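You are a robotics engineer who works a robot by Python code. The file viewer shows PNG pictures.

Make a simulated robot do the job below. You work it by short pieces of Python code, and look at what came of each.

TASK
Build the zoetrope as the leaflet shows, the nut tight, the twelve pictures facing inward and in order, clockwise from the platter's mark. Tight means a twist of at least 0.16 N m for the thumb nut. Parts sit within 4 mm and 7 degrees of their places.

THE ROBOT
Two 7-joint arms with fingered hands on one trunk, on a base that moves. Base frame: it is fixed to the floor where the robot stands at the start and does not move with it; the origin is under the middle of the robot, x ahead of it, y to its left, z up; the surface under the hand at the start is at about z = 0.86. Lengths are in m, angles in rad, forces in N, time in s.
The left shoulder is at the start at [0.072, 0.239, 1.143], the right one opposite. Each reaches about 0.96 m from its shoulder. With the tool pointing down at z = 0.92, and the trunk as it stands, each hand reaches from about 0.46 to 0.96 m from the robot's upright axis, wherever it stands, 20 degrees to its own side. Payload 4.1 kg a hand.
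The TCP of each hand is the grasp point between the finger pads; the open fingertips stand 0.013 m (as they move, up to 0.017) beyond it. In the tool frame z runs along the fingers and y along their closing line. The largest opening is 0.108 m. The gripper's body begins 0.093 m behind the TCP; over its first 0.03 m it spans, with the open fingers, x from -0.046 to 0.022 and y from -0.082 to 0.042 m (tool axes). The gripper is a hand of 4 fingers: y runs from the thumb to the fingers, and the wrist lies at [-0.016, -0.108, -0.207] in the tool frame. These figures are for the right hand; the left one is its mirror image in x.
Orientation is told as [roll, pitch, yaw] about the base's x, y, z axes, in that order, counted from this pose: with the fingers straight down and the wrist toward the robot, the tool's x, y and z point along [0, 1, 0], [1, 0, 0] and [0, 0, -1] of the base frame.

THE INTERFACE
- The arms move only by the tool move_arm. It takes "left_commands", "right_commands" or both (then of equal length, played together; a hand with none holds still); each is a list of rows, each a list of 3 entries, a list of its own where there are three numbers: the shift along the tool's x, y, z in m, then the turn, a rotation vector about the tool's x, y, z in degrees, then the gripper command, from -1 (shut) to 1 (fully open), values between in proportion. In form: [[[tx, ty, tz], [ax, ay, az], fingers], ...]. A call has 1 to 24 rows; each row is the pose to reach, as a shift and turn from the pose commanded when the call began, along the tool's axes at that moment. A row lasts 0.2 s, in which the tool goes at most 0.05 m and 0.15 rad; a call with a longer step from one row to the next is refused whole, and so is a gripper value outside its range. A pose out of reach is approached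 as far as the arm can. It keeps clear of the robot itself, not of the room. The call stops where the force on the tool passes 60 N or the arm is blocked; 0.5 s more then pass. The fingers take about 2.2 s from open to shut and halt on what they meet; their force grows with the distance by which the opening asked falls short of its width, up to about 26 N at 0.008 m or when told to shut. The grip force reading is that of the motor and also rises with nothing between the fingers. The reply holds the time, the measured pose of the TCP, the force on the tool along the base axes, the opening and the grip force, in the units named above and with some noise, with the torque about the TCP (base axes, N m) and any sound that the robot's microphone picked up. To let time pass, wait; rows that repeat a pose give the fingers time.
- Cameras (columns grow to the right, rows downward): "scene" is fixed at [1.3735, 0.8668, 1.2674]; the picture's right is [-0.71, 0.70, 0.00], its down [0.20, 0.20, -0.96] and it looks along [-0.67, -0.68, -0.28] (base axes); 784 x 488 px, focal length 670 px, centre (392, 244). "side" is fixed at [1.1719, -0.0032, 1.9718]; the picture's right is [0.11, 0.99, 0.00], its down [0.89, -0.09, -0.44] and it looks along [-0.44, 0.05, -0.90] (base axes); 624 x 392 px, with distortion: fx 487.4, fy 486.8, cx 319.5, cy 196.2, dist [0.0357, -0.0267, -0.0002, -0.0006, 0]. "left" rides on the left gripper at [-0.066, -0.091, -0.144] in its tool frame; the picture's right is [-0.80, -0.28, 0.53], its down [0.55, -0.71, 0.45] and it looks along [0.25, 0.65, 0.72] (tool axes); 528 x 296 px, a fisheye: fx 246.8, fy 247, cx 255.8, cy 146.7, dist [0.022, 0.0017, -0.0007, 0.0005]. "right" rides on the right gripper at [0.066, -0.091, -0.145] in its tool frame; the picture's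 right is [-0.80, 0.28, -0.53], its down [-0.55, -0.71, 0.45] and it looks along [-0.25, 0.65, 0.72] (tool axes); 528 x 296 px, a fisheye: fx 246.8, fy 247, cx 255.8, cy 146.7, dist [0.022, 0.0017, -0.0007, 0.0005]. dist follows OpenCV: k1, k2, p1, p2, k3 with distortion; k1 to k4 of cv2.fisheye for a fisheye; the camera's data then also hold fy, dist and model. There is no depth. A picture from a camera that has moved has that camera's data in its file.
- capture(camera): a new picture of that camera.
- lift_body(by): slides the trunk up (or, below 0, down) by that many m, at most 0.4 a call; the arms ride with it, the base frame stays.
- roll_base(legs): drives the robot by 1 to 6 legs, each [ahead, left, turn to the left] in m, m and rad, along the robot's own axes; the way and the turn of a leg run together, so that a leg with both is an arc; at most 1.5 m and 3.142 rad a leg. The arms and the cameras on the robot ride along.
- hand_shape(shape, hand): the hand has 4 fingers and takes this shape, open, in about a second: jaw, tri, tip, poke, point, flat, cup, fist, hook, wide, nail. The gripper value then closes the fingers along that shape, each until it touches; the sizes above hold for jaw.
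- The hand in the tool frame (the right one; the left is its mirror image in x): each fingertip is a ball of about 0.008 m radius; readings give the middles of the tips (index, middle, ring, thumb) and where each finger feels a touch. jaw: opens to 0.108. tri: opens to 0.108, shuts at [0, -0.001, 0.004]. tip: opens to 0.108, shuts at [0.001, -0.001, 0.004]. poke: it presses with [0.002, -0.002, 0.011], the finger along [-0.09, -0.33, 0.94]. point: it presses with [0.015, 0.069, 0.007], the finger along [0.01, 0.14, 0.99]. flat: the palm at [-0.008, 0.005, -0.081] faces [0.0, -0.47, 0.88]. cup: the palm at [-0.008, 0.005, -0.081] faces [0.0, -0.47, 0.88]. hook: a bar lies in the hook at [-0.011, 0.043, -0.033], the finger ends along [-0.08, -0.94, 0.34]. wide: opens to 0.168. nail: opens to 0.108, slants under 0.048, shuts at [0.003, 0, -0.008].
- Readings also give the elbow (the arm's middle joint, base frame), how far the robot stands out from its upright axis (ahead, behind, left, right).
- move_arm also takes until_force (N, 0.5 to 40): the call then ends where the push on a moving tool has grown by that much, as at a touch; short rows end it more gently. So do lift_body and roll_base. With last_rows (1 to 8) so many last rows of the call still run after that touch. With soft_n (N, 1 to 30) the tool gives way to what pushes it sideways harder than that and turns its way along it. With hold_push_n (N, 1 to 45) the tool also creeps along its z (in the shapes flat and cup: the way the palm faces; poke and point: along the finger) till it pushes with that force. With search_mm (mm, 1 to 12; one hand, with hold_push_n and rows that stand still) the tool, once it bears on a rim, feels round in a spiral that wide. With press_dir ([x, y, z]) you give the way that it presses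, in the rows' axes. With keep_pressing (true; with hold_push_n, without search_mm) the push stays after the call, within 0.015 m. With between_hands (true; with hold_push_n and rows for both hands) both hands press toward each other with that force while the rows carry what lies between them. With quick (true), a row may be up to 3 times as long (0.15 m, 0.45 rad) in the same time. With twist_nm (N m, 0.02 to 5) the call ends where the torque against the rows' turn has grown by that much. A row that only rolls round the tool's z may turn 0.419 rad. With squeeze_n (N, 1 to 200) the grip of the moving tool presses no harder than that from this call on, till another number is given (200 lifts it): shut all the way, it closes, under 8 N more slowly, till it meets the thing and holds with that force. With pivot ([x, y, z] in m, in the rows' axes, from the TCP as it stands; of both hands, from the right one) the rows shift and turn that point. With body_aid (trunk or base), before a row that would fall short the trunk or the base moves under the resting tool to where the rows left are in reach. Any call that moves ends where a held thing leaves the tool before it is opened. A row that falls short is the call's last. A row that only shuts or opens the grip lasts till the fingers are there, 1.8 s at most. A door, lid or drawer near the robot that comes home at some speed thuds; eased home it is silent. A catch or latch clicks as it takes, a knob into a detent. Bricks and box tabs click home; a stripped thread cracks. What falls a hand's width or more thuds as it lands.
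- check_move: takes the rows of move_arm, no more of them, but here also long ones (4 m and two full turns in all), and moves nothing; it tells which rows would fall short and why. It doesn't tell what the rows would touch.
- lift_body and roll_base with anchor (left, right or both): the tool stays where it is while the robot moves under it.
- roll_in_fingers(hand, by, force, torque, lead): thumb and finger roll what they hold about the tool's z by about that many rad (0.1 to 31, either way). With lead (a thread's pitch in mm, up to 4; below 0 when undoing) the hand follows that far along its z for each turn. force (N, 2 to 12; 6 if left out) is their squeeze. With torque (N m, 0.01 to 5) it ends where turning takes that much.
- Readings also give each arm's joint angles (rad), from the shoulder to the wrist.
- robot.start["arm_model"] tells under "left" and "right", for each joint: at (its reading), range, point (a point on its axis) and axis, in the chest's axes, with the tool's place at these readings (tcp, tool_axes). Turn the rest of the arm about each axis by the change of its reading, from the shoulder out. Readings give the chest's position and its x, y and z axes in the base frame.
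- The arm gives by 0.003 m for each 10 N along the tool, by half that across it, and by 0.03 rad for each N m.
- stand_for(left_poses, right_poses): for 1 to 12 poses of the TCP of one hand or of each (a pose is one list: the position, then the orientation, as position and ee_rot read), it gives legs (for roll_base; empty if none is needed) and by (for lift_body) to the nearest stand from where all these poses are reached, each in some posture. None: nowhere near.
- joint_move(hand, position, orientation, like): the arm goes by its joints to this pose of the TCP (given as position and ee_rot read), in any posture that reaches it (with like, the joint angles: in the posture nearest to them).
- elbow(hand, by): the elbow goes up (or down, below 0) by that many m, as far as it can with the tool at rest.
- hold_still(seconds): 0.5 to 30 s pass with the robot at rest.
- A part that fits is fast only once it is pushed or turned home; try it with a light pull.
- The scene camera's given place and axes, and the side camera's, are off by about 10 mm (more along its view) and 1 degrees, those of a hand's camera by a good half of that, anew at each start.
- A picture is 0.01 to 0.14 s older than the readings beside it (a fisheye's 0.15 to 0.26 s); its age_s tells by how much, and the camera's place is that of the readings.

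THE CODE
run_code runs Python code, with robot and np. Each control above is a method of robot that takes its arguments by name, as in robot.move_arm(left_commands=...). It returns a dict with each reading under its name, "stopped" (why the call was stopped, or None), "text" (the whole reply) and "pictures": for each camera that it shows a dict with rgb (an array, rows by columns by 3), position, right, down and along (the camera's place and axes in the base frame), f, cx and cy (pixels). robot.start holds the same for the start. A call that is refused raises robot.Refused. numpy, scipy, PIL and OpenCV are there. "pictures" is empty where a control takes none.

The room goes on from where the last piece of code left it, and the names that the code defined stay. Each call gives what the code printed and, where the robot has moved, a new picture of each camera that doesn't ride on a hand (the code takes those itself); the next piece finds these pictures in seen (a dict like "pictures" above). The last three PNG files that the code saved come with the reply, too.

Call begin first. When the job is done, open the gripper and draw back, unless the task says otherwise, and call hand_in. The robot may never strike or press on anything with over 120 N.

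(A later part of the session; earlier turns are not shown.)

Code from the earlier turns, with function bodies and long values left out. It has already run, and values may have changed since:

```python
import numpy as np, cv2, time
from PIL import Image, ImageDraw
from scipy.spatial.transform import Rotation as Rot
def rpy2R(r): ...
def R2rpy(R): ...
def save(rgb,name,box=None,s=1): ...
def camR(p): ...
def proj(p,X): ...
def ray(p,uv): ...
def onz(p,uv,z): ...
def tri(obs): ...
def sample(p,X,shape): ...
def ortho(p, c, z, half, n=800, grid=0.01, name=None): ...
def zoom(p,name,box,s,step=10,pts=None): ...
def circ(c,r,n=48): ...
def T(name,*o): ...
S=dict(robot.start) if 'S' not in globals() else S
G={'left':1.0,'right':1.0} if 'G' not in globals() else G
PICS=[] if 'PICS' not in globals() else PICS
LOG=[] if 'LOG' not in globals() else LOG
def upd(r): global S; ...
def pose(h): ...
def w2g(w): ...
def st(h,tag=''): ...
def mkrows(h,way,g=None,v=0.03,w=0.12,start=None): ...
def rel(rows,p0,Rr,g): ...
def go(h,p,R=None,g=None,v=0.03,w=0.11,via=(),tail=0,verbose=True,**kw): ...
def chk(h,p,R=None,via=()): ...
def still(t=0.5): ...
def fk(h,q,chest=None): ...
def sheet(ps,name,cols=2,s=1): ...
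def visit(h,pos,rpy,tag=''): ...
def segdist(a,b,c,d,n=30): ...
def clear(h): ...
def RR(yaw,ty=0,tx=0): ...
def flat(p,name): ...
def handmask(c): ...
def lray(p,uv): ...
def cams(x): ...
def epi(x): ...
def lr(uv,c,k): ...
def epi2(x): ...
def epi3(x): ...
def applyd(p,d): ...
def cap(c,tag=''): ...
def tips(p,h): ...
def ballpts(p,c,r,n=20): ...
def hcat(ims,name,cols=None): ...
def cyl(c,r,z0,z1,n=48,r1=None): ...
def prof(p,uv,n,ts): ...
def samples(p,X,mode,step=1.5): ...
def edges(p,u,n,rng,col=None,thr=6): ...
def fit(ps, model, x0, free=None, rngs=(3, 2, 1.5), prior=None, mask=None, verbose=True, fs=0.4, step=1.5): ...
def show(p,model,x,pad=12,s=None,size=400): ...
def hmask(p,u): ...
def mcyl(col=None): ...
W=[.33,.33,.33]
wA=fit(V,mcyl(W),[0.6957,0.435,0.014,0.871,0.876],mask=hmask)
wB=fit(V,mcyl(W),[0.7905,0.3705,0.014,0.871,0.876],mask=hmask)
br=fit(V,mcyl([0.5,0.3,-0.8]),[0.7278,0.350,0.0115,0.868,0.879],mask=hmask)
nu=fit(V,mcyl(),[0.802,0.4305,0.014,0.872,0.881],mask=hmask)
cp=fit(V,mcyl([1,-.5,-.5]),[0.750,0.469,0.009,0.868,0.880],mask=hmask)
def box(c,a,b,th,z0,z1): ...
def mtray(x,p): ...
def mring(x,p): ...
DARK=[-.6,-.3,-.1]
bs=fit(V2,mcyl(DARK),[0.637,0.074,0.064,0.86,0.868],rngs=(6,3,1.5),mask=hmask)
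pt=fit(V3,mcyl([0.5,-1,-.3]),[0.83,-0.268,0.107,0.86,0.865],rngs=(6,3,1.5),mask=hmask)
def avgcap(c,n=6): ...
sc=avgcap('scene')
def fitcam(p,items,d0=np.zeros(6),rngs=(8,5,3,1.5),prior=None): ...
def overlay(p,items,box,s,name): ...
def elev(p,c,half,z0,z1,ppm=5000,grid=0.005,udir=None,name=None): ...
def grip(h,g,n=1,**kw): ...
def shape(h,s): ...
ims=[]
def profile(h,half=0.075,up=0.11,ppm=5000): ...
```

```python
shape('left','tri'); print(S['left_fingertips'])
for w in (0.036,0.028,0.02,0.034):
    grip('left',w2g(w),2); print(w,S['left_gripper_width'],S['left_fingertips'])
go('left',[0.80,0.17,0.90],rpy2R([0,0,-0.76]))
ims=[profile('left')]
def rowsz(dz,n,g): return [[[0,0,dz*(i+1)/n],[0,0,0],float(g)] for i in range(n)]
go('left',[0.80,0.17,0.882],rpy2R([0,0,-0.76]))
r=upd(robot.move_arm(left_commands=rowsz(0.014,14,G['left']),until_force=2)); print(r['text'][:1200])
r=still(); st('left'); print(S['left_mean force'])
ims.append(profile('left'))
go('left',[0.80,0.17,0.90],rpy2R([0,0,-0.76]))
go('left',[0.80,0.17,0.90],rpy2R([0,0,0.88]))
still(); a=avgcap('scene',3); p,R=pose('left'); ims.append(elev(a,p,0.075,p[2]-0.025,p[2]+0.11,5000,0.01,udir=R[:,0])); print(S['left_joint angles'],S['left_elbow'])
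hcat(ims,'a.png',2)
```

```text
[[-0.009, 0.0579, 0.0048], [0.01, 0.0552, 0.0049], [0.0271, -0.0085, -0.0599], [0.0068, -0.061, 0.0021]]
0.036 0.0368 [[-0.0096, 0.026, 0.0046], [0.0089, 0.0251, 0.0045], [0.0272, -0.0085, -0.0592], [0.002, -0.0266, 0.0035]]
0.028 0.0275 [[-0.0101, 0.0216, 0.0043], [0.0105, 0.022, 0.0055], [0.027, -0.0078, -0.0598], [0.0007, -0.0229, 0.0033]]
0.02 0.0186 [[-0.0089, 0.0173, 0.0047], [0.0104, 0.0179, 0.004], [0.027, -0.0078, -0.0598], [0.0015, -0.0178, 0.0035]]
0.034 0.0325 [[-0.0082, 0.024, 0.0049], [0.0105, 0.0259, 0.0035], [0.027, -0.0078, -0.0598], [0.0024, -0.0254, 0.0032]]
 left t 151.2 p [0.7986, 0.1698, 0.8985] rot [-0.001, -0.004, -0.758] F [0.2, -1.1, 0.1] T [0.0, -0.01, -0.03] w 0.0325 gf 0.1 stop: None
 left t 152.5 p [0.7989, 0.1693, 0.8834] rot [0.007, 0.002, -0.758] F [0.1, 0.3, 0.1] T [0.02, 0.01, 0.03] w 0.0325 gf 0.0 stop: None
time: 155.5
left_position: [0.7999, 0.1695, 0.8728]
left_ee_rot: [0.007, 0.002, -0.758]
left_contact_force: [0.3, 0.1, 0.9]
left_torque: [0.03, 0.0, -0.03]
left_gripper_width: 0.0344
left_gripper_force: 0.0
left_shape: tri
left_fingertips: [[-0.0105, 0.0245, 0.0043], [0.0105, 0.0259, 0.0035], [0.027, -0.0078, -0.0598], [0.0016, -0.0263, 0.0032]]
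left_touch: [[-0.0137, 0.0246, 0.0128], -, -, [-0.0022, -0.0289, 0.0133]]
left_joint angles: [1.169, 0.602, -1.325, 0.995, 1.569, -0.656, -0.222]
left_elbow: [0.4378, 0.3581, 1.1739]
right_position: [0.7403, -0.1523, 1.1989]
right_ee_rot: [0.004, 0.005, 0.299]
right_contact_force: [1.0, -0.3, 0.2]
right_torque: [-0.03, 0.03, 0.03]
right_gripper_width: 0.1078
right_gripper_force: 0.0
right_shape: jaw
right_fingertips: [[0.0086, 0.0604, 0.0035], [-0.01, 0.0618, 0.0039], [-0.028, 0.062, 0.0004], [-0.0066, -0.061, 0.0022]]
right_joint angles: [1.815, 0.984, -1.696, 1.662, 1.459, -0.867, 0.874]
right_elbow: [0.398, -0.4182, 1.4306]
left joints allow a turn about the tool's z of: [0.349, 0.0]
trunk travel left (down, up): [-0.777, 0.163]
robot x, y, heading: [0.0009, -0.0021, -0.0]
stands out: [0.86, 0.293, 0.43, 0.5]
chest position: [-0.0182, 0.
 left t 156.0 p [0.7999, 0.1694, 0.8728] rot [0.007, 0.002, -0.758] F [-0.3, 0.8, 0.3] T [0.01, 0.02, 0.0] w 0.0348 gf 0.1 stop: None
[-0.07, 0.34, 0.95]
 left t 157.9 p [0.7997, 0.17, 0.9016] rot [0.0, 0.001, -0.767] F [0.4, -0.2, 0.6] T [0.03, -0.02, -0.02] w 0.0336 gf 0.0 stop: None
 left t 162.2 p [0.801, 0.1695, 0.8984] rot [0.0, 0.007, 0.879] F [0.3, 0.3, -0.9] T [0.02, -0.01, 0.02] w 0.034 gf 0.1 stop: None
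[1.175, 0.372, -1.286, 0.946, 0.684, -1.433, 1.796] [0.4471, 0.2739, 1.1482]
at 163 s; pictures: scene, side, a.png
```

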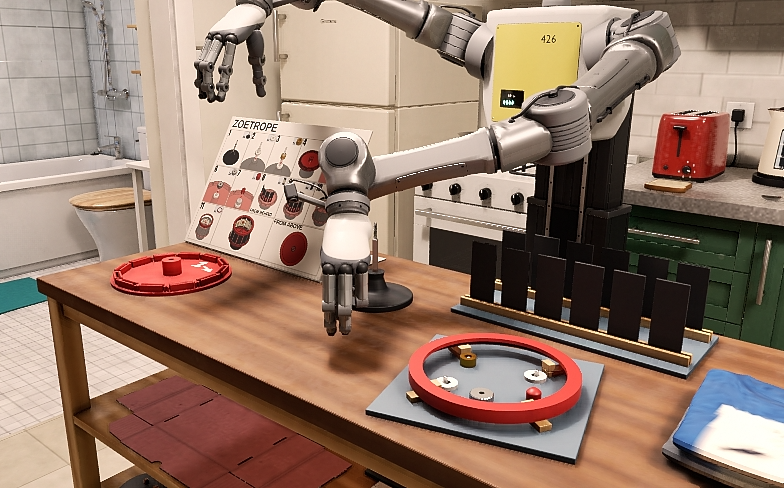

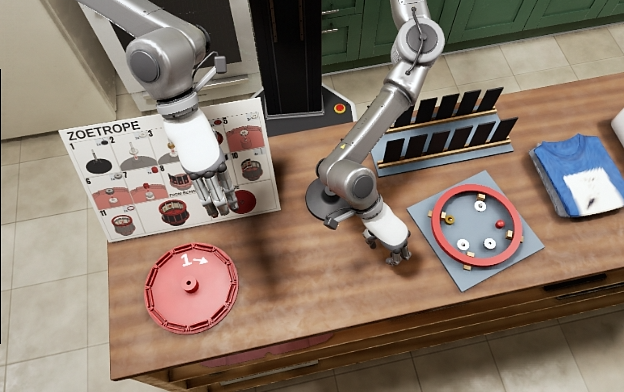

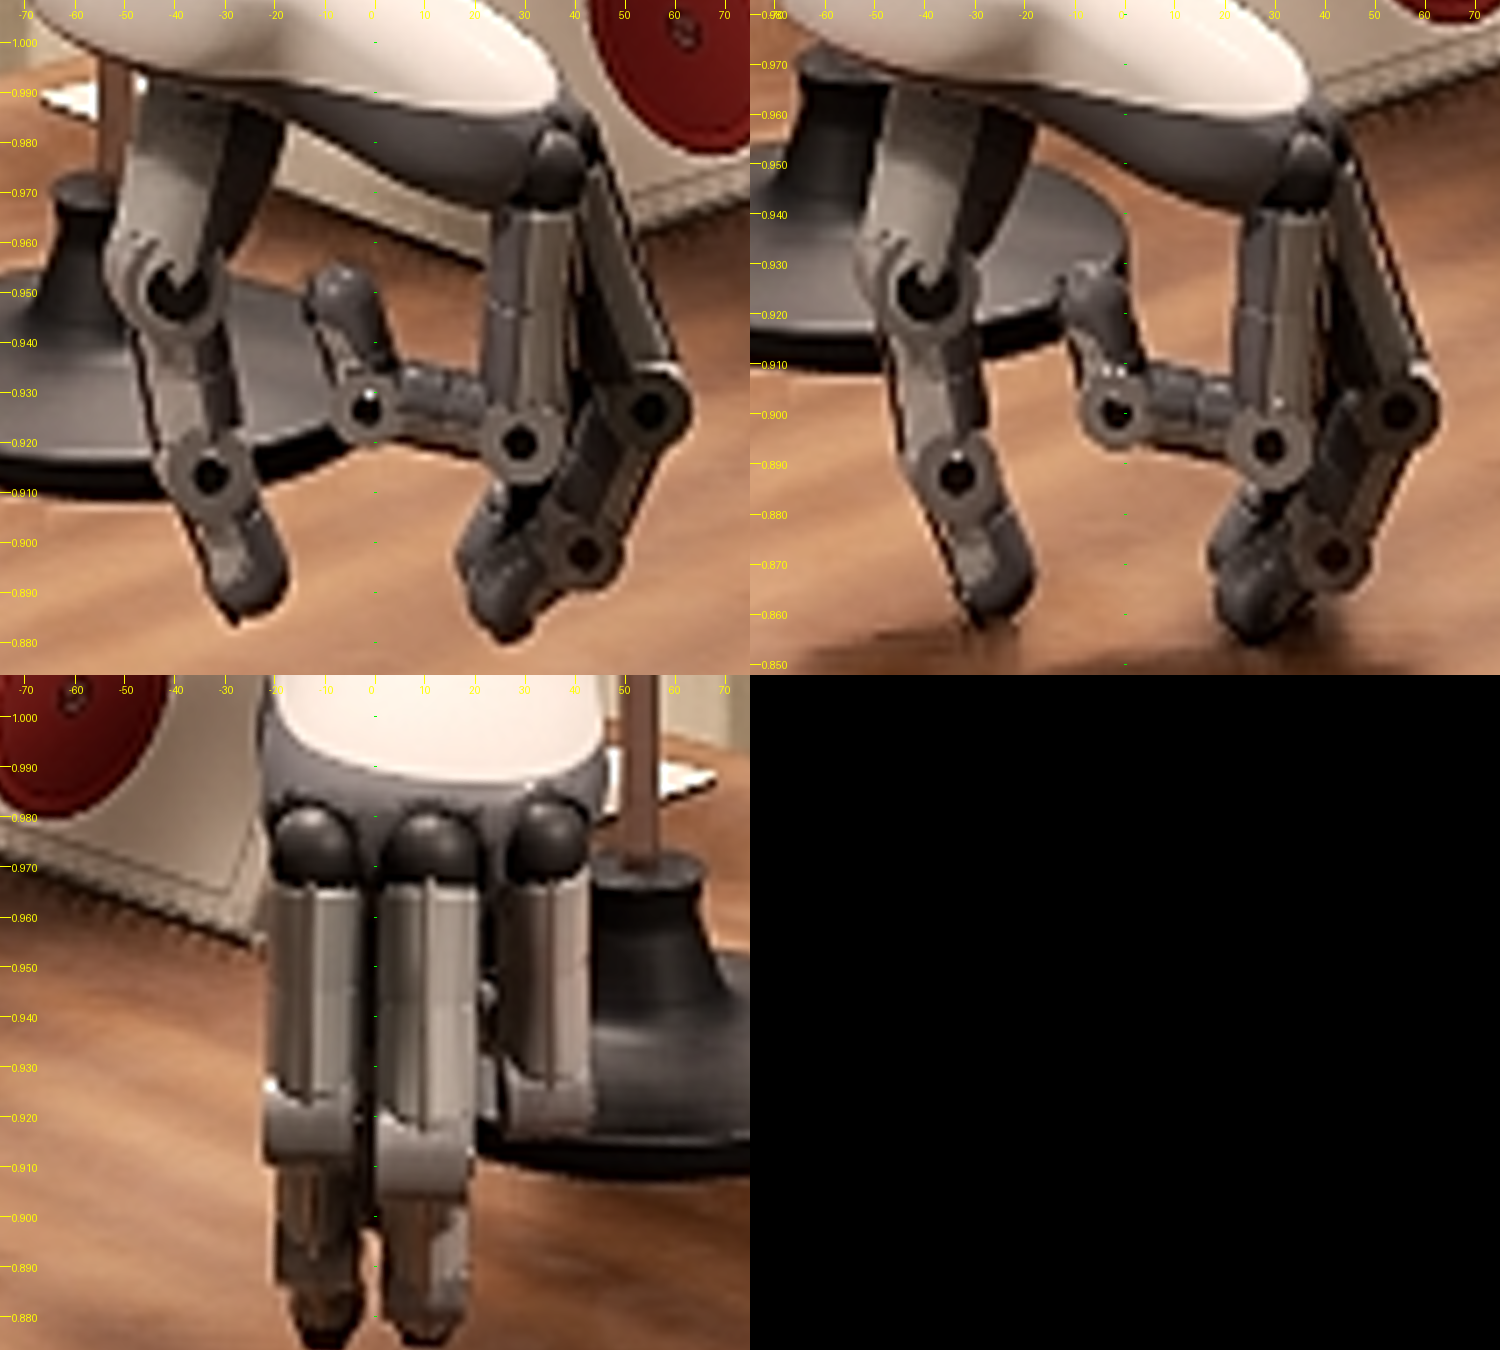

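```python
def fine(h,p,R,tol=0.0004,n=4,verbose=True):
    for i in range(n):
        p1,R1=pose(h); e=np.linalg.norm(p1-p); ea=Rot.from_matrix(R1.T@R).magnitude()
        if e<tol and ea<0.006: break
        go(h,p,R,v=0.01,verbose=False,tail=1)
    p1,R1=pose(h)
    if verbose: print('fine',h,np.round((p1-p)*1000,1),'rot %.3f'%Rot.from_matrix(R1.T@R).magnitude(),'n',i,'t',S['time'])
def Y(yaw): return rpy2R([0,0,yaw])
def pinch(h):
    t=np.array(S[h+'_fingertips']); 
    if S[h+'_shape'] in('tri',): return (t[0]+t[1])/4+t[3]/2
    return (t[0]+t[3])/2
def touch(h): return S.get(h+'_touch')
_upd=upd
def upd(r):
    for k in list(S):
        if k.endswith('_touch') or k.endswith('mean force'): S.pop(k)
    return _upd(r)
go('left',[0.76,0.30,1.0],Y(0.9),via=[([0.80,0.17,0.98],Y(0.88))])
shape('left','nail'); grip('left',w2g(0.035),2)
yawA=np.radians(59)
go('left',[wA[0],wA[1],0.96],Y(yawA)); print(S['left_elbow'],S['left_joint angles'])
fine('left',np.array([wA[0],wA[1],0.905]),Y(yawA)); print(S['left_elbow'],S['left_joint angles'],S['left_gripper_width'],S['left_fingertips'])
still(); p=cap('left')
x=fit([p],mcyl(W),[wA[0],wA[1],0.0142,0.871,0.872],free=[0,1])
hcat([zoom(p,None,(170,80,420,296),4,20,np.concatenate([circ([x[0],x[1],0.872],0.014)]))],'a.png')
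s_=avgcap('scene',3); zoom(s_,'b.png',(440,280,620,430),6,20)
```

```text
left t 164.9 p [0.76, 0.2986, 1.0001] rot [0.0, 0.001, 0.902] F [0.0, 0.0, 0.3] T [0.01, -0.02, -0.04] w 0.034 gf 0.0 stop: None
 left t 170.6 p [0.6961, 0.4354, 0.9613] rot [-0.002, -0.007, 1.026] F [0.6, -0.2, 0.5] T [-0.02, 0.0, 0.03] w 0.0346 gf 0.1 stop: None
[0.3421, 0.5102, 1.1869] [0.942, 1.03, -1.119, 1.592, 0.712, -1.536, 1.829]
fine left [-0.5 -0.4  0.7] rot 0.008 n 3 t 173.9
[0.3405, 0.4988, 1.1609] [0.883, 0.969, -1.141, 1.513, 0.649, -1.468, 1.845] 0.0346 [[-0.0014, 0.0246, -0.0074], [0.0099, -0.0041, -0.0514], [0.027, -0.0078, -0.0598], [0.001, -0.0262, -0.0086]]
fit [0.6963 0.4347 0.0142 0.871  0.872 ] n 55 med 0.14
at 174 s; pictures: scene, side, a.png, b.png
```

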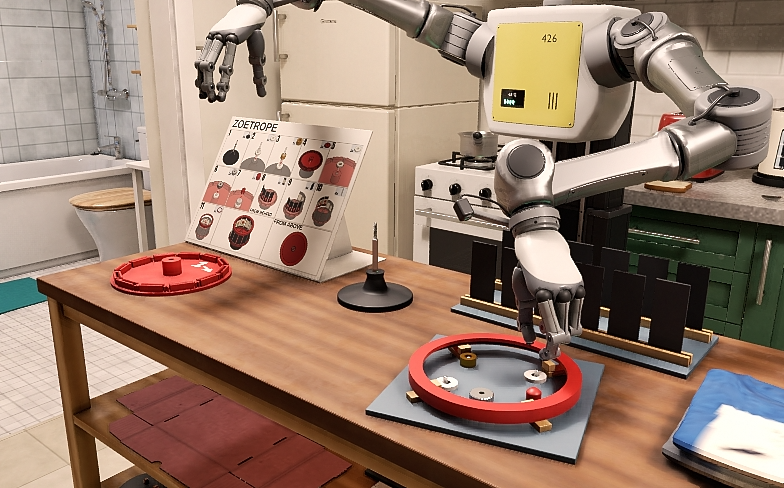

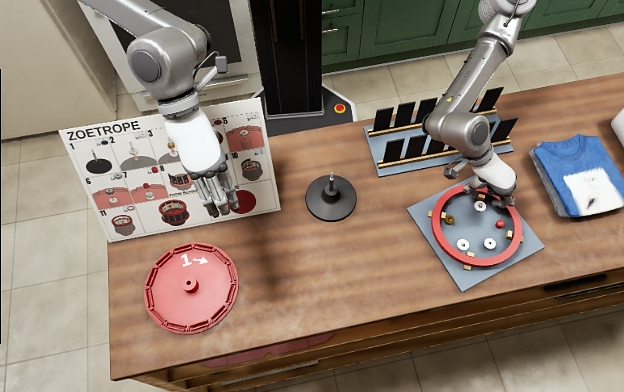

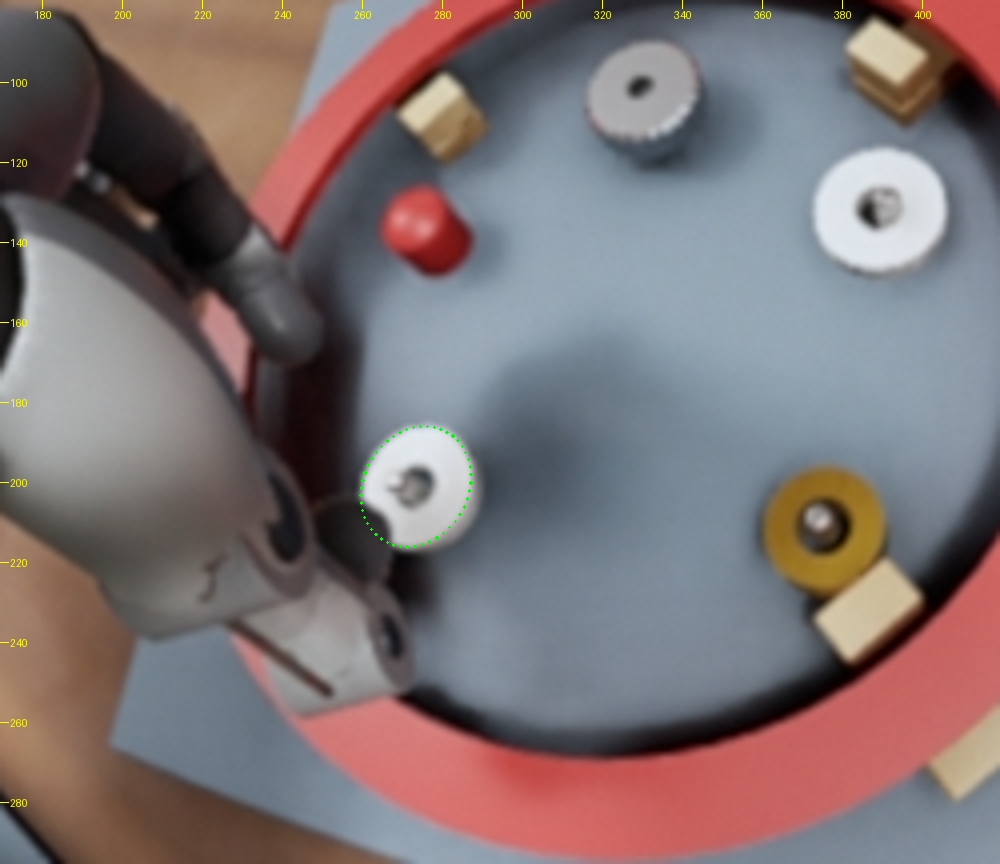

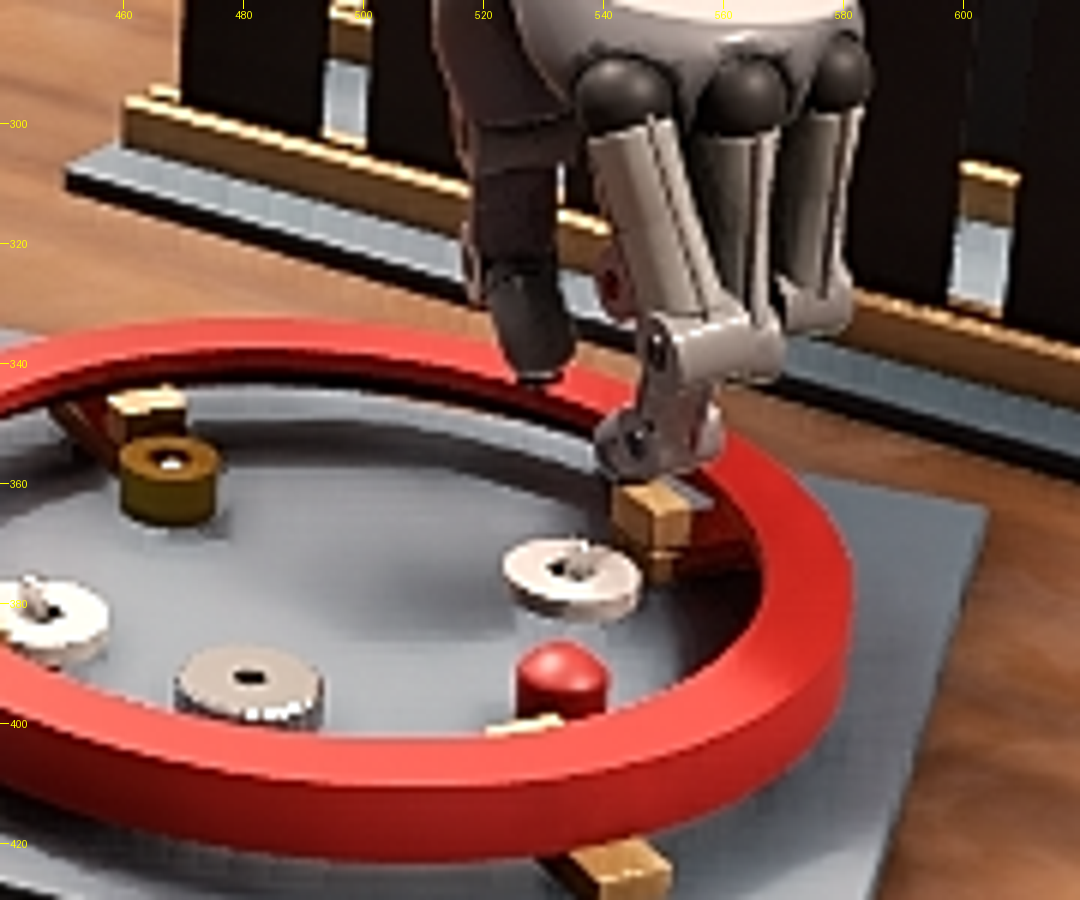

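```python
def down(h,tgt,R,force=2.5,step=0.002,**kw):
    p0,Rr=pose(h); rows=mkrows(h,[(tgt,R)],v=step)
    if len(rows)>24: rows=mkrows(h,[(tgt,R)],v=np.linalg.norm(np.array(tgt)-p0)/23.5)
    r=upd(robot.move_arm(**{h+'_commands':rel(rows,p0,Rr,G[h])},until_force=force,**kw))
    st(h,'down'); print('   touch',touch(h),'tips',S[h+'_fingertips'])
    return r
R=Y(yawA); t=np.array([x[0],x[1],0])-R@np.array([-0.001,-0.0005,0])
fine('left',np.r_[t[:2],0.897],R)
r=down('left',np.r_[t[:2],0.864],R,2.5,0.0015)
print(r['text'].split('chest axes')[1][80:])
still(); print(S['left_mean force'],touch('left')); p=cap('left')
zoom(p,'a.png',(170,80,420,296),4,20)
s_=avgcap('scene',3); zoom(s_,'b.png',(440,300,620,430),6,20)
```

```text
fine left [-0.8  1.2  1.7] rot 0.007 n 3 t 176.8
down left t 181.7 p [0.6963, 0.4357, 0.8693] rot [0.003, -0.001, 1.028] F [0.7, -0.5, 0.9] T [0.03, 0.0, 0.0] w 0.0347 gf 0.1 stop: stopped in row 22 (left hand): the force on the tool changed by as much as was asked; the commanded pose now lies on the row's line, as far along as the tool got
   touch [[-0.0039, 0.0232, 0.0029], None, None, None] tips [[-0.0013, 0.0256, -0.007], [0.0099, -0.0041, -0.0514], [0.027, -0.0078, -0.0598], [0.001, -0.0262, -0.0086]]
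d in row 22 (left hand): the force on the tool changed by as much as was asked; the commanded pose now lies on the row's line, as far along as the tool got
[0.07, -0.38, 0.55] [[-0.0043, 0.0232, 0.0023], None, None, None]
at 182 s; pictures: scene, side, a.png, b.png
```

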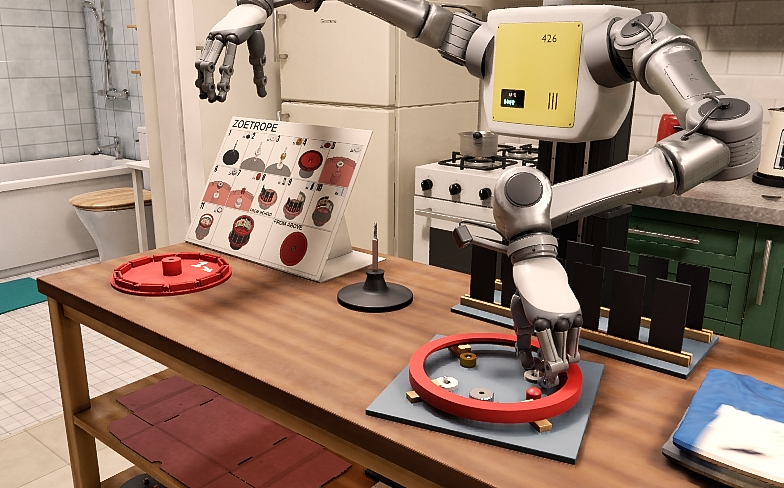

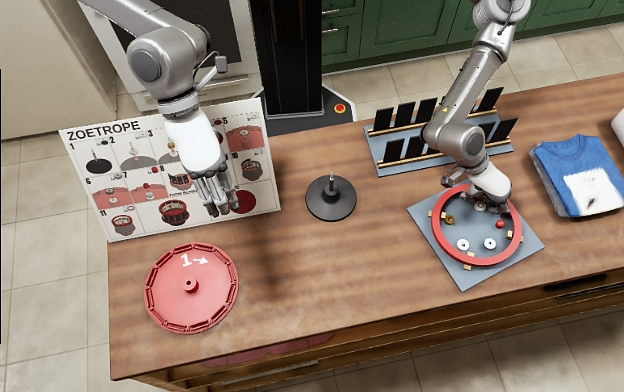

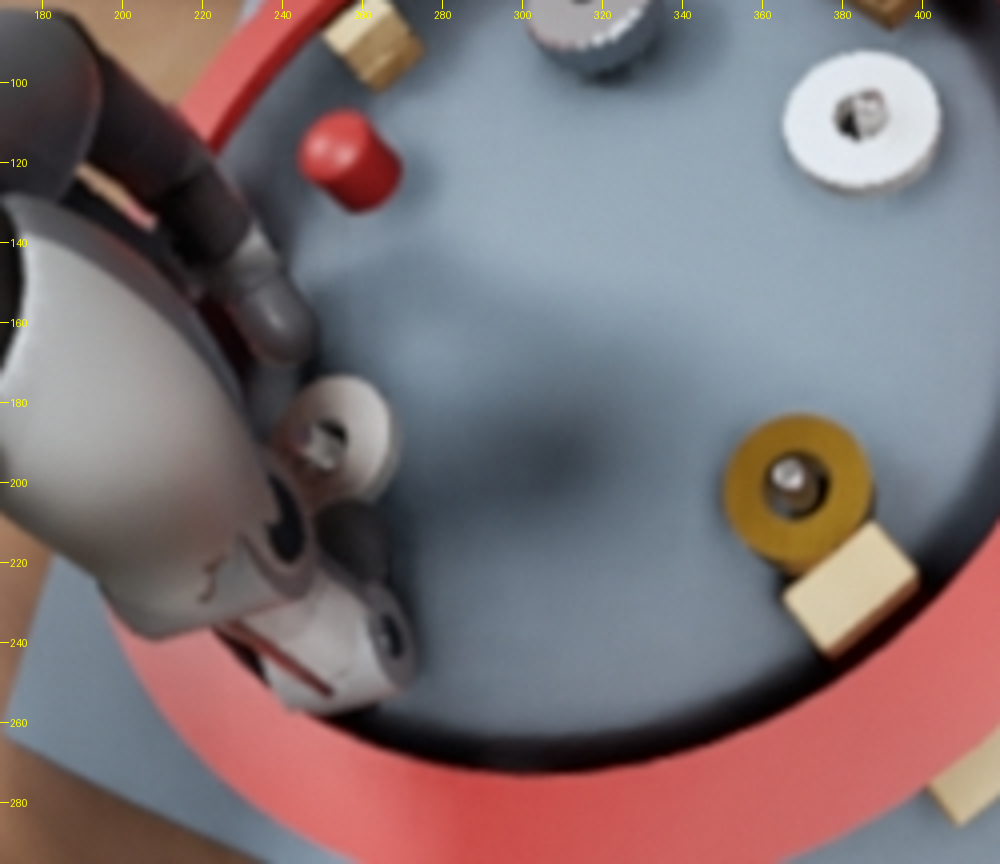

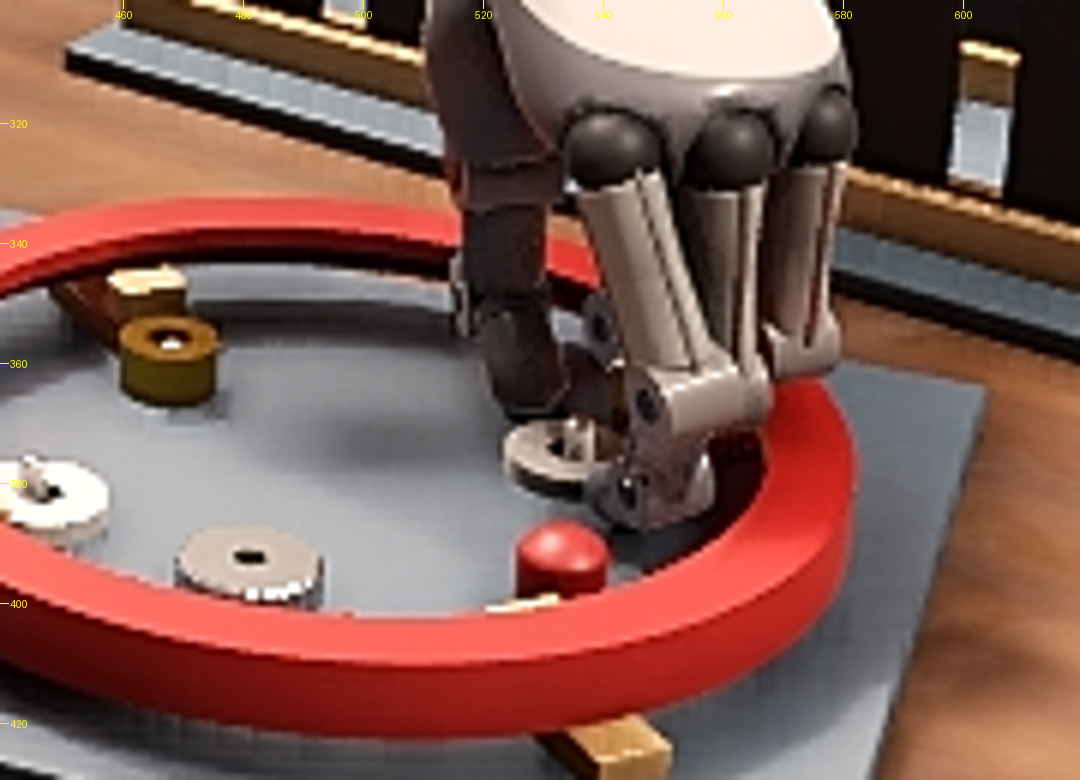

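```python
def info(h,tag=''):
    st(h,tag); print('   touch',touch(h),'tips',[S[h+'_fingertips'][i] for i in ((0,1,3) if S[h+'_shape']=='tri' else (0,3))])
r=grip('left',G['left'],4,hold_push_n=3); info('left','press')
r=grip('left',-1,6,hold_push_n=3,squeeze_n=5); info('left','shut'); print(r['text'].split('chest axes')[1][80:])
p0,R=pose('left')
r=upd(robot.move_arm(left_commands=rowsz(-0.005,3,-1))); info('left','lift')
still(); p=cap('left')
a=zoom(p,None,(200,130,320,260),6,20)
s_=avgcap('scene',3); b=zoom(s_,None,(500,335,590,410),9,20); hcat([a,b],'a.png')
```

```text
press left t 183.2 p [0.6962, 0.4368, 0.8679] rot [0.002, -0.002, 1.027] F [1.0, 0.9, 4.3] T [0.05, -0.05, 0.02] w 0.0353 gf 0.1 stop: None
   touch [[-0.0045, 0.0227, 0.0006], None, None, None] tips [[-0.0009, 0.0255, -0.0078], [0.001, -0.0262, -0.0086]]
shut left t 185.4 p [0.6958, 0.4366, 0.868] rot [0.003, -0.001, 1.029] F [-0.1, 1.0, 2.8] T [-0.02, 0.02, 0.02] w 0.0199 gf 4.8 stop: None
   touch [[-0.0005, 0.0142, -0.0027], None, None, [0.0033, -0.0119, -0.0025]] tips [[-0.0017, 0.0181, -0.0081], [-0.0014, -0.0168, -0.0089]]

lift left t 186.3 p [0.6968, 0.4367, 0.871] rot [0.003, 0.0, 1.029] F [-0.1, -0.4, 1.0] T [0.0, 0.04, -0.02] w 0.0199 gf 5.1 stop: None
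   touch [[0.0027, 0.0145, -0.0003], None, None, [0.0033, -0.0123, -0.0012]] tips [[-0.0017, 0.0181, -0.0081], [-0.0014, -0.0168, -0.0089]]
at 187 s; pictures: scene, side, a.png
```

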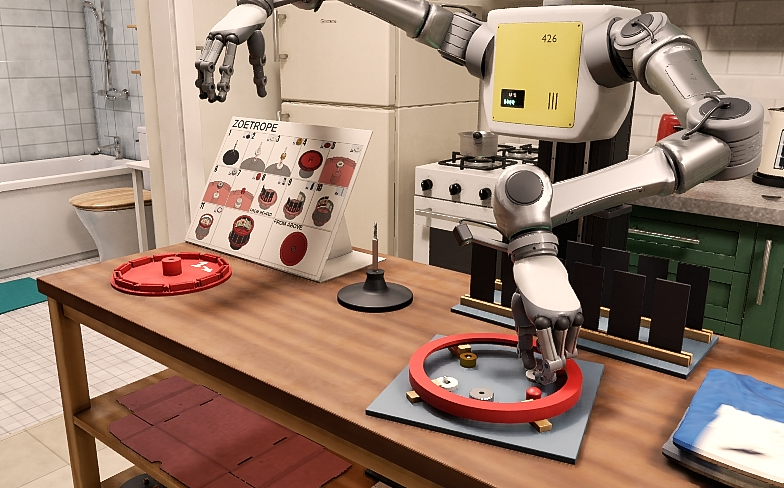

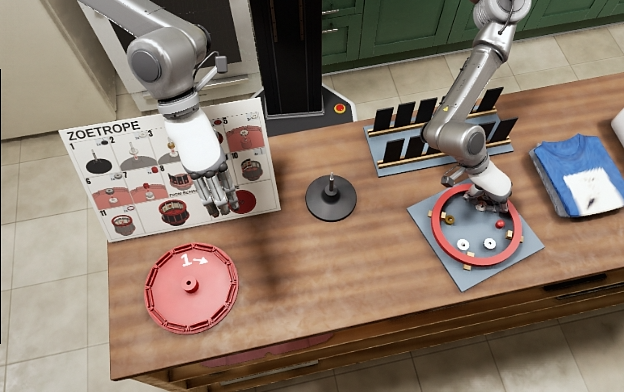

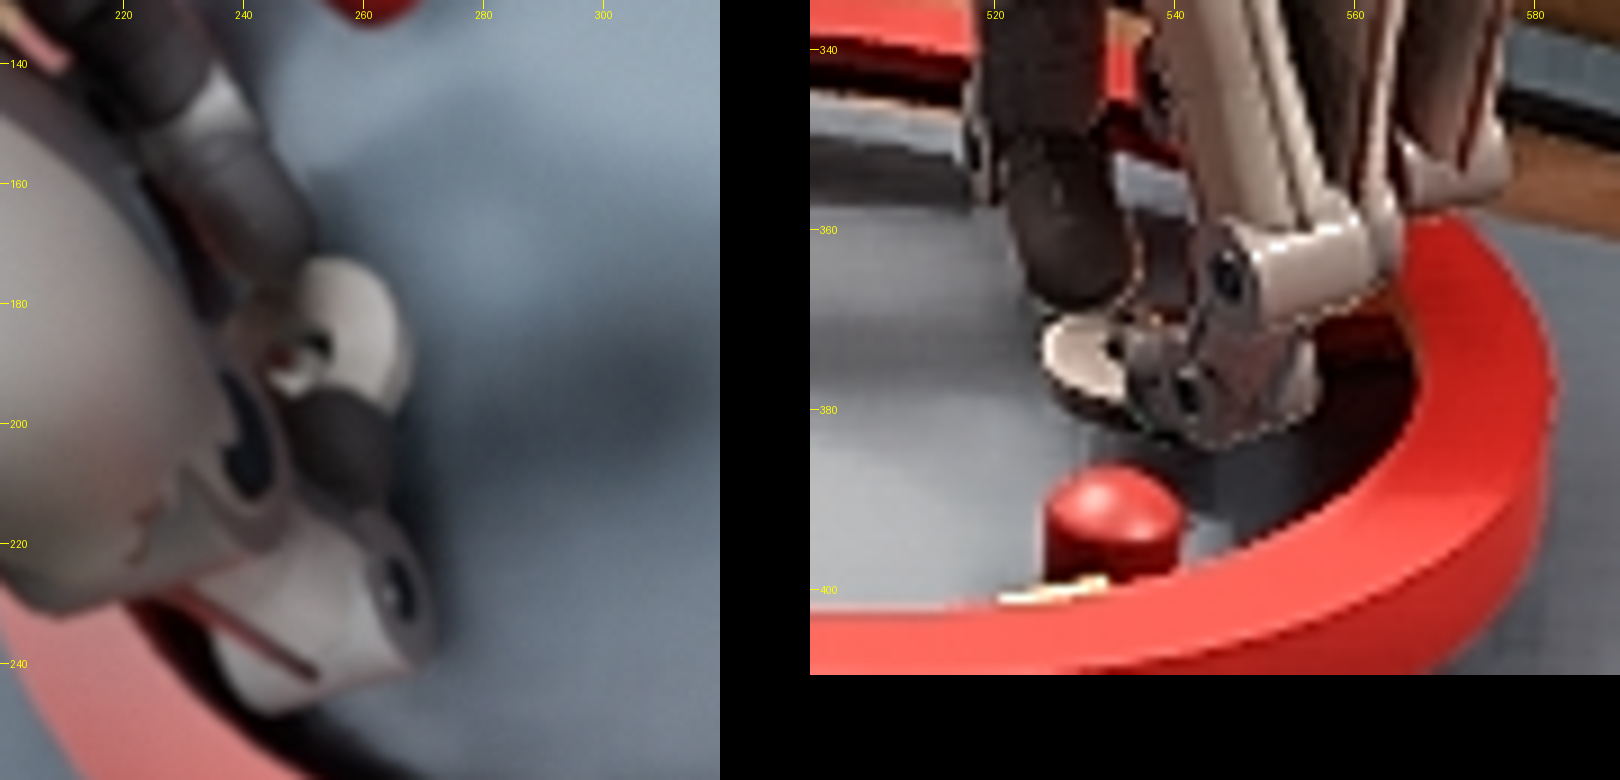

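```python
r=upd(robot.move_arm(left_commands=rowsz(-0.04,8,-1))); info('left','lift')
still(); p=cap('left'); s_=avgcap('scene',3)
def mheld(h,r,th,col=W):
    def m(x,p):
        s=p['S']; P=np.array(s[h+'_position']); R=rpy2R(s[h+'_ee_rot'])
        X=np.r_[circ([0,0,-th/2],r),circ([0,0,th/2],r)]@Rot.from_rotvec([x[3],x[4],0]).as_matrix().T+x[:3]
        return [(X@R.T+P,'hull',col)]
    return m
mw=mheld('left',0.0141,0.005)
x0=[0.001,0.001,-0.0005,0,0]
xw=fit([p],mw,x0,free=[0,1],rngs=(3,2,1.5))
hcat([show(p,mw,xw,size=700,pad=25),show(s_,mw,xw,size=700,pad=25)],'a.png')
```

```text
lift left t 188.8 p [0.6966, 0.4366, 0.9118] rot [0.003, -0.001, 1.03] F [0.3, 0.9, 0.0] T [-0.01, 0.01, -0.02] w 0.0191 gf 4.8 stop: None
   touch [[0.0018, 0.0145, -0.0012], None, None, [0.0037, -0.0124, -0.0008]] tips [[-0.0017, 0.0181, -0.0081], [-0.0014, -0.0168, -0.0089]]
fit [ 0.0012  0.0007 -0.0005  0.      0.    ] n 32 med 0.32
at 189 s; pictures: scene, side, a.png
```

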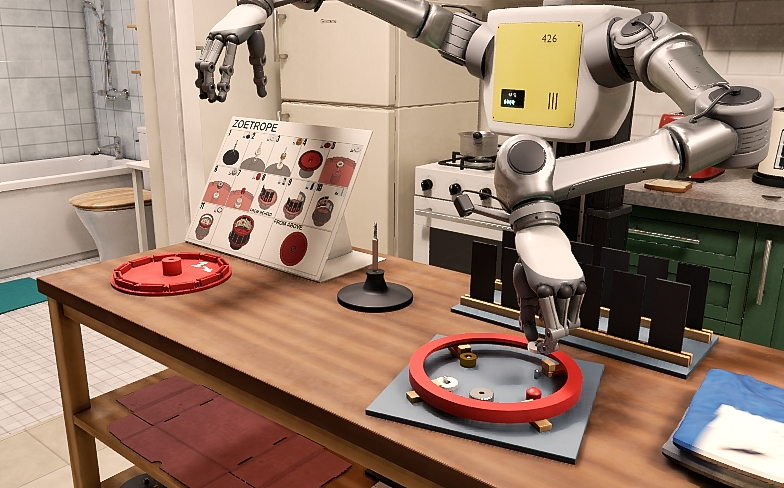

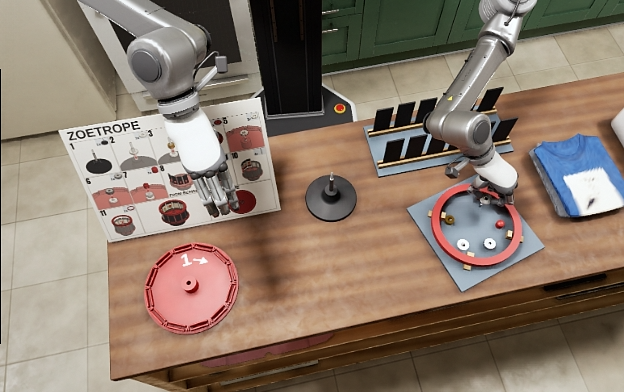

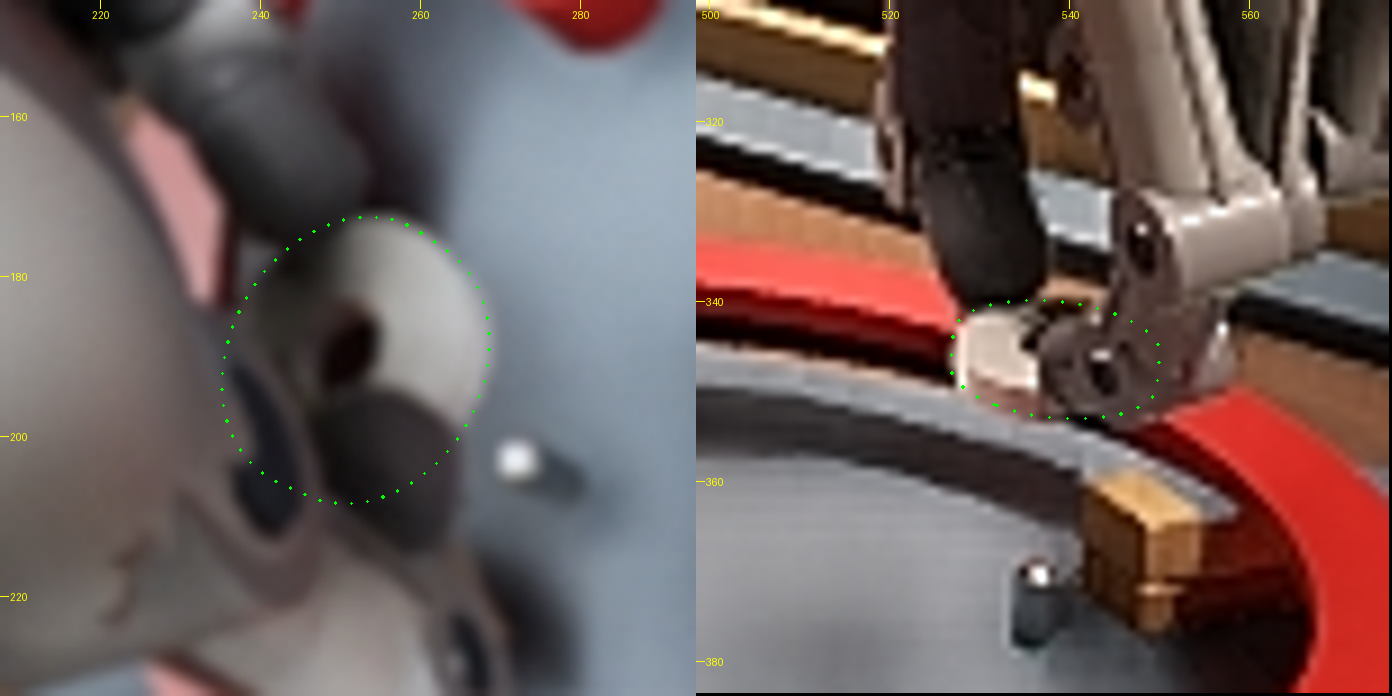

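```python
SP=np.array([0.6341,0.0694])
yawS=-0.76
R=Y(yawS); off=R@xw[:3]
go('left',[SP[0]-off[0],SP[1]-off[1],1.03],R,via=[([0.70,0.42,1.03],Y(yawA)),([0.68,0.25,1.04],Y(0))],v=0.025,w=0.09)
info('left'); print(S['left_elbow'],S['left_joint angles'])
fine('left',np.array([SP[0]-off[0],SP[1]-off[1],1.003]),R)
def mspin(x,p):
    c=x[:2]; dz=x[2]
    return [(cyl(c,0.0652,0.8603+dz,0.8675+dz),'hull',DARK)]
def spinpts(c,dz=0):
    return np.concatenate([circ([c[0],c[1],z+dz],r,12) for r,z in((0.0025,0.995),(0.004,0.964),(0.015,0.909))])
def heldpts(h,x,r,th,rh):
    P,R=pose(h); X=np.r_[circ([0,0,-th/2],r,36),circ([0,0,th/2],r,36),circ([0,0,-th/2],rh,12)]@Rot.from_rotvec([x[3],x[4],0]).as_matrix().T+x[:3]
    return X@R.T+P
def around(p,P,half,s,pts=None,step=20):
    u=proj(p,P)[0].astype(int); return zoom(p,None,(u[0]-half,u[1]-half,u[0]+half,u[1]+half),s,step,pts)
still(); p=cap('left'); s_=avgcap('scene',3)
b=fit([p],mspin,[SP[0],SP[1],0],mask=hmask)
xw=fit([p],mw,xw,free=[0,1],rngs=(2,1.5))
P,R=pose('left'); c=P+R@xw[:3]; print('washer',c,'spindle',b)
pts=np.r_[spinpts(b[:2],b[2]),heldpts('left',xw,0.014,0.005,0.0047)]
hcat([around(p,P-[0,0,0.02],50,7,pts),around(s_,P-[0,0,0.01],29,12,np.r_[spinpts(SP),heldpts('left',xw,0.014,0.005,0.0047)])],'a.png')
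```

```text
left t 195.4 p [0.6329, 0.0692, 1.0326] rot [0.001, -0.007, -0.759] F [0.8, -0.3, -0.3] T [0.03, -0.01, -0.01] w 0.0191 gf 5.2 stop: None
 left t 195.4 p [0.6329, 0.0692, 1.0326] rot [0.001, -0.007, -0.759] F [0.8, -0.3, -0.3] T [0.03, -0.01, -0.01] w 0.0191 gf 5.2 stop: None
   touch [[0.0024, 0.0143, -0.0015], None, None, [0.0041, -0.0116, -0.0014]] tips [[-0.0017, 0.0181, -0.0081], [-0.0011, -0.0164, -0.0098]]
[0.4021, 0.4498, 1.2156] [1.15, 0.876, -1.171, 1.962, 1.028, -1.012, 0.639]
fine left [-1.3 -1.2 -0.2] rot 0.003 n 3 t 199.4
fit [ 0.6347  0.0688 -0.0003] n 156 med 0.17
fit [ 0.0019  0.0014 -0.0005  0.      0.    ] n 40 med 0.34
washer [0.6338 0.0684 1.0033] spindle [ 0.6347  0.0688 -0.0003]
at 200 s; pictures: scene, side, a.png
```

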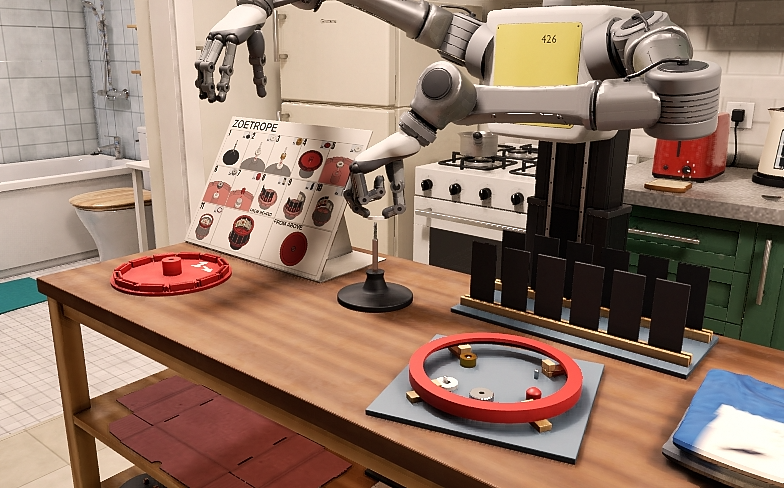

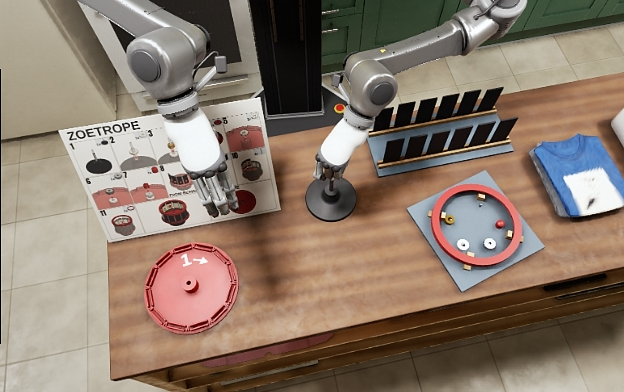

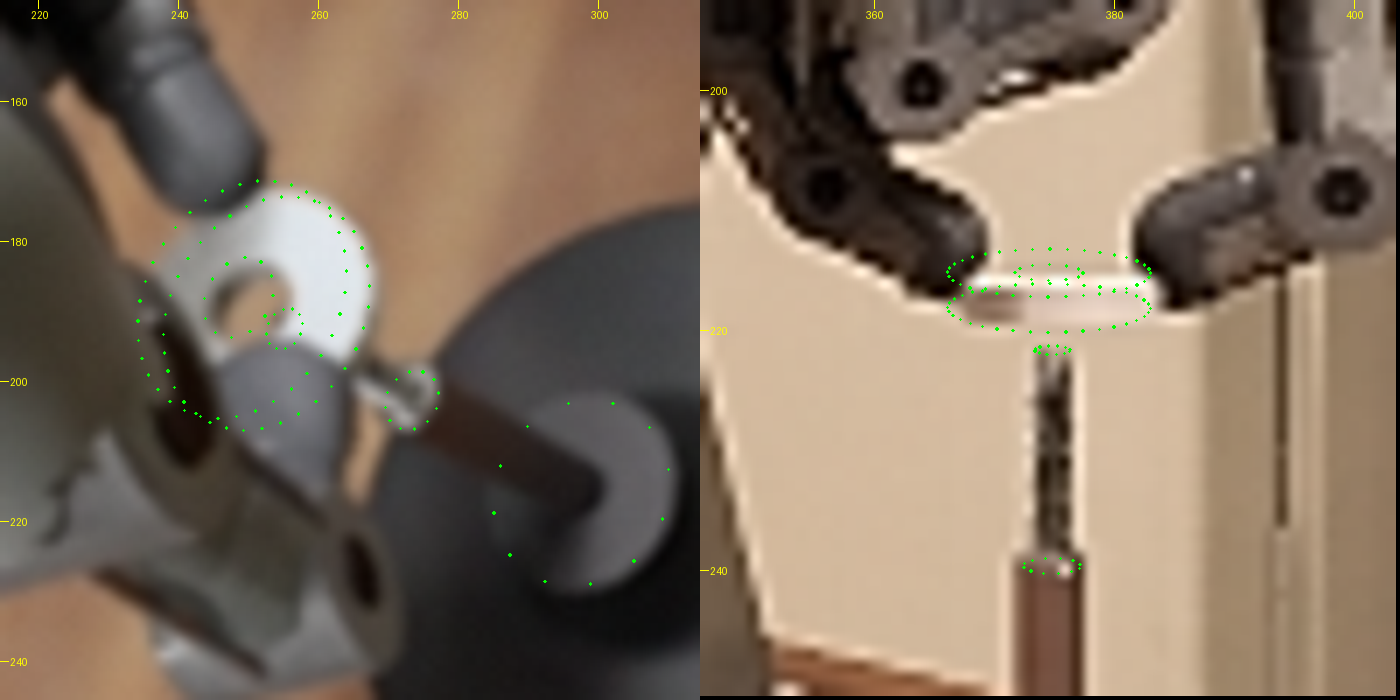

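```python
for l in LOG[-7:]: print(l['time'],l['left_position'],l['left_ee_rot'],l['left_joint angles'],l['chest position'])
tg=np.r_[b[:2]-(R@xw[:3])[:2],0.985]; print(tg)
r=down('left',tg,Y(yawS),2.0,0.001)
still(); p=cap('left'); s_=avgcap('scene',3); info('left'); P,R=pose('left')
hcat([around(p,P-[0,0,0.02],50,7),around(s_,P-[0,0,0.01],29,12)],'a.png')
```

```text
192.3 [0.6882, 0.3046, 1.0368] [0.007, 0.003, 0.346] [1.026, 1.072, -1.084, 1.876, 0.773, -1.393, 1.405] [-0.0197, 0.0006, 1.2722]
195.4 [0.6329, 0.0692, 1.0326] [0.001, -0.007, -0.759] [1.15, 0.876, -1.171, 1.962, 1.028, -1.012, 0.639] [-0.0195, -0.0005, 1.2721]
196.7 [0.6338, 0.0703, 1.0013] [-0.001, 0.001, -0.759] [1.108, 0.852, -1.19, 1.936, 0.981, -0.986, 0.634] [-0.0197, -0.0, 1.2721]
197.6 [0.6325, 0.0692, 1.004] [-0.003, 0.001, -0.759] [1.11, 0.852, -1.189, 1.939, 0.981, -0.99, 0.639] [-0.0197, -0.0, 1.2721]
198.5 [0.6337, 0.0697, 1.0027] [-0.001, 0.001, -0.759] [1.108, 0.85, -1.19, 1.936, 0.981, -0.988, 0.635] [-0.0197, -0.0, 1.2721]
199.4 [0.6315, 0.0679, 1.0028] [-0.003, 0.001, -0.759] [1.108, 0.85, -1.19, 1.939, 0.977, -0.99, 0.641] [-0.0197, -0.0, 1.2721]
199.9 [0.6315, 0.0679, 1.0028] [-0.003, 0.001, -0.759] [1.108, 0.85, -1.19, 1.939, 0.977, -0.99, 0.641] [-0.0197, -0.0, 1.2721]
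[0.6324 0.0683 0.985 ]
down left t 204.1 p [0.6329, 0.0696, 0.9852] rot [0.0, -0.001, -0.762] F [0.6, 0.9, -0.3] T [-0.01, -0.01, 0.02] w 0.0192 gf 4.4 stop: None
   touch [[0.0032, 0.0141, -0.0008], None, None, [0.0043, -0.0117, -0.0018]] tips [[-0.0017, 0.0181, -0.0081], [0.0099, -0.003, -0.0618], [0.0272, -0.005, -0.069], [-0.0006, -0.0169, -0.0089]]
 left t 204.6 p [0.6329, 0.0697, 0.9852] rot [0.0, -0.001, -0.762] F [-0.9, 0.4, -0.2] T [0.04, -0.02, 0.03] w 0.0189 gf 5.0 stop: None
   touch [[0.0029, 0.0148, -0.0016], None, None, [0.0038, -0.0124, -0.0013]] tips [[-0.0017, 0.0181, -0.0081], [-0.0006, -0.0169, -0.0089]]
at 205 s; pictures: scene, side, a.png
```

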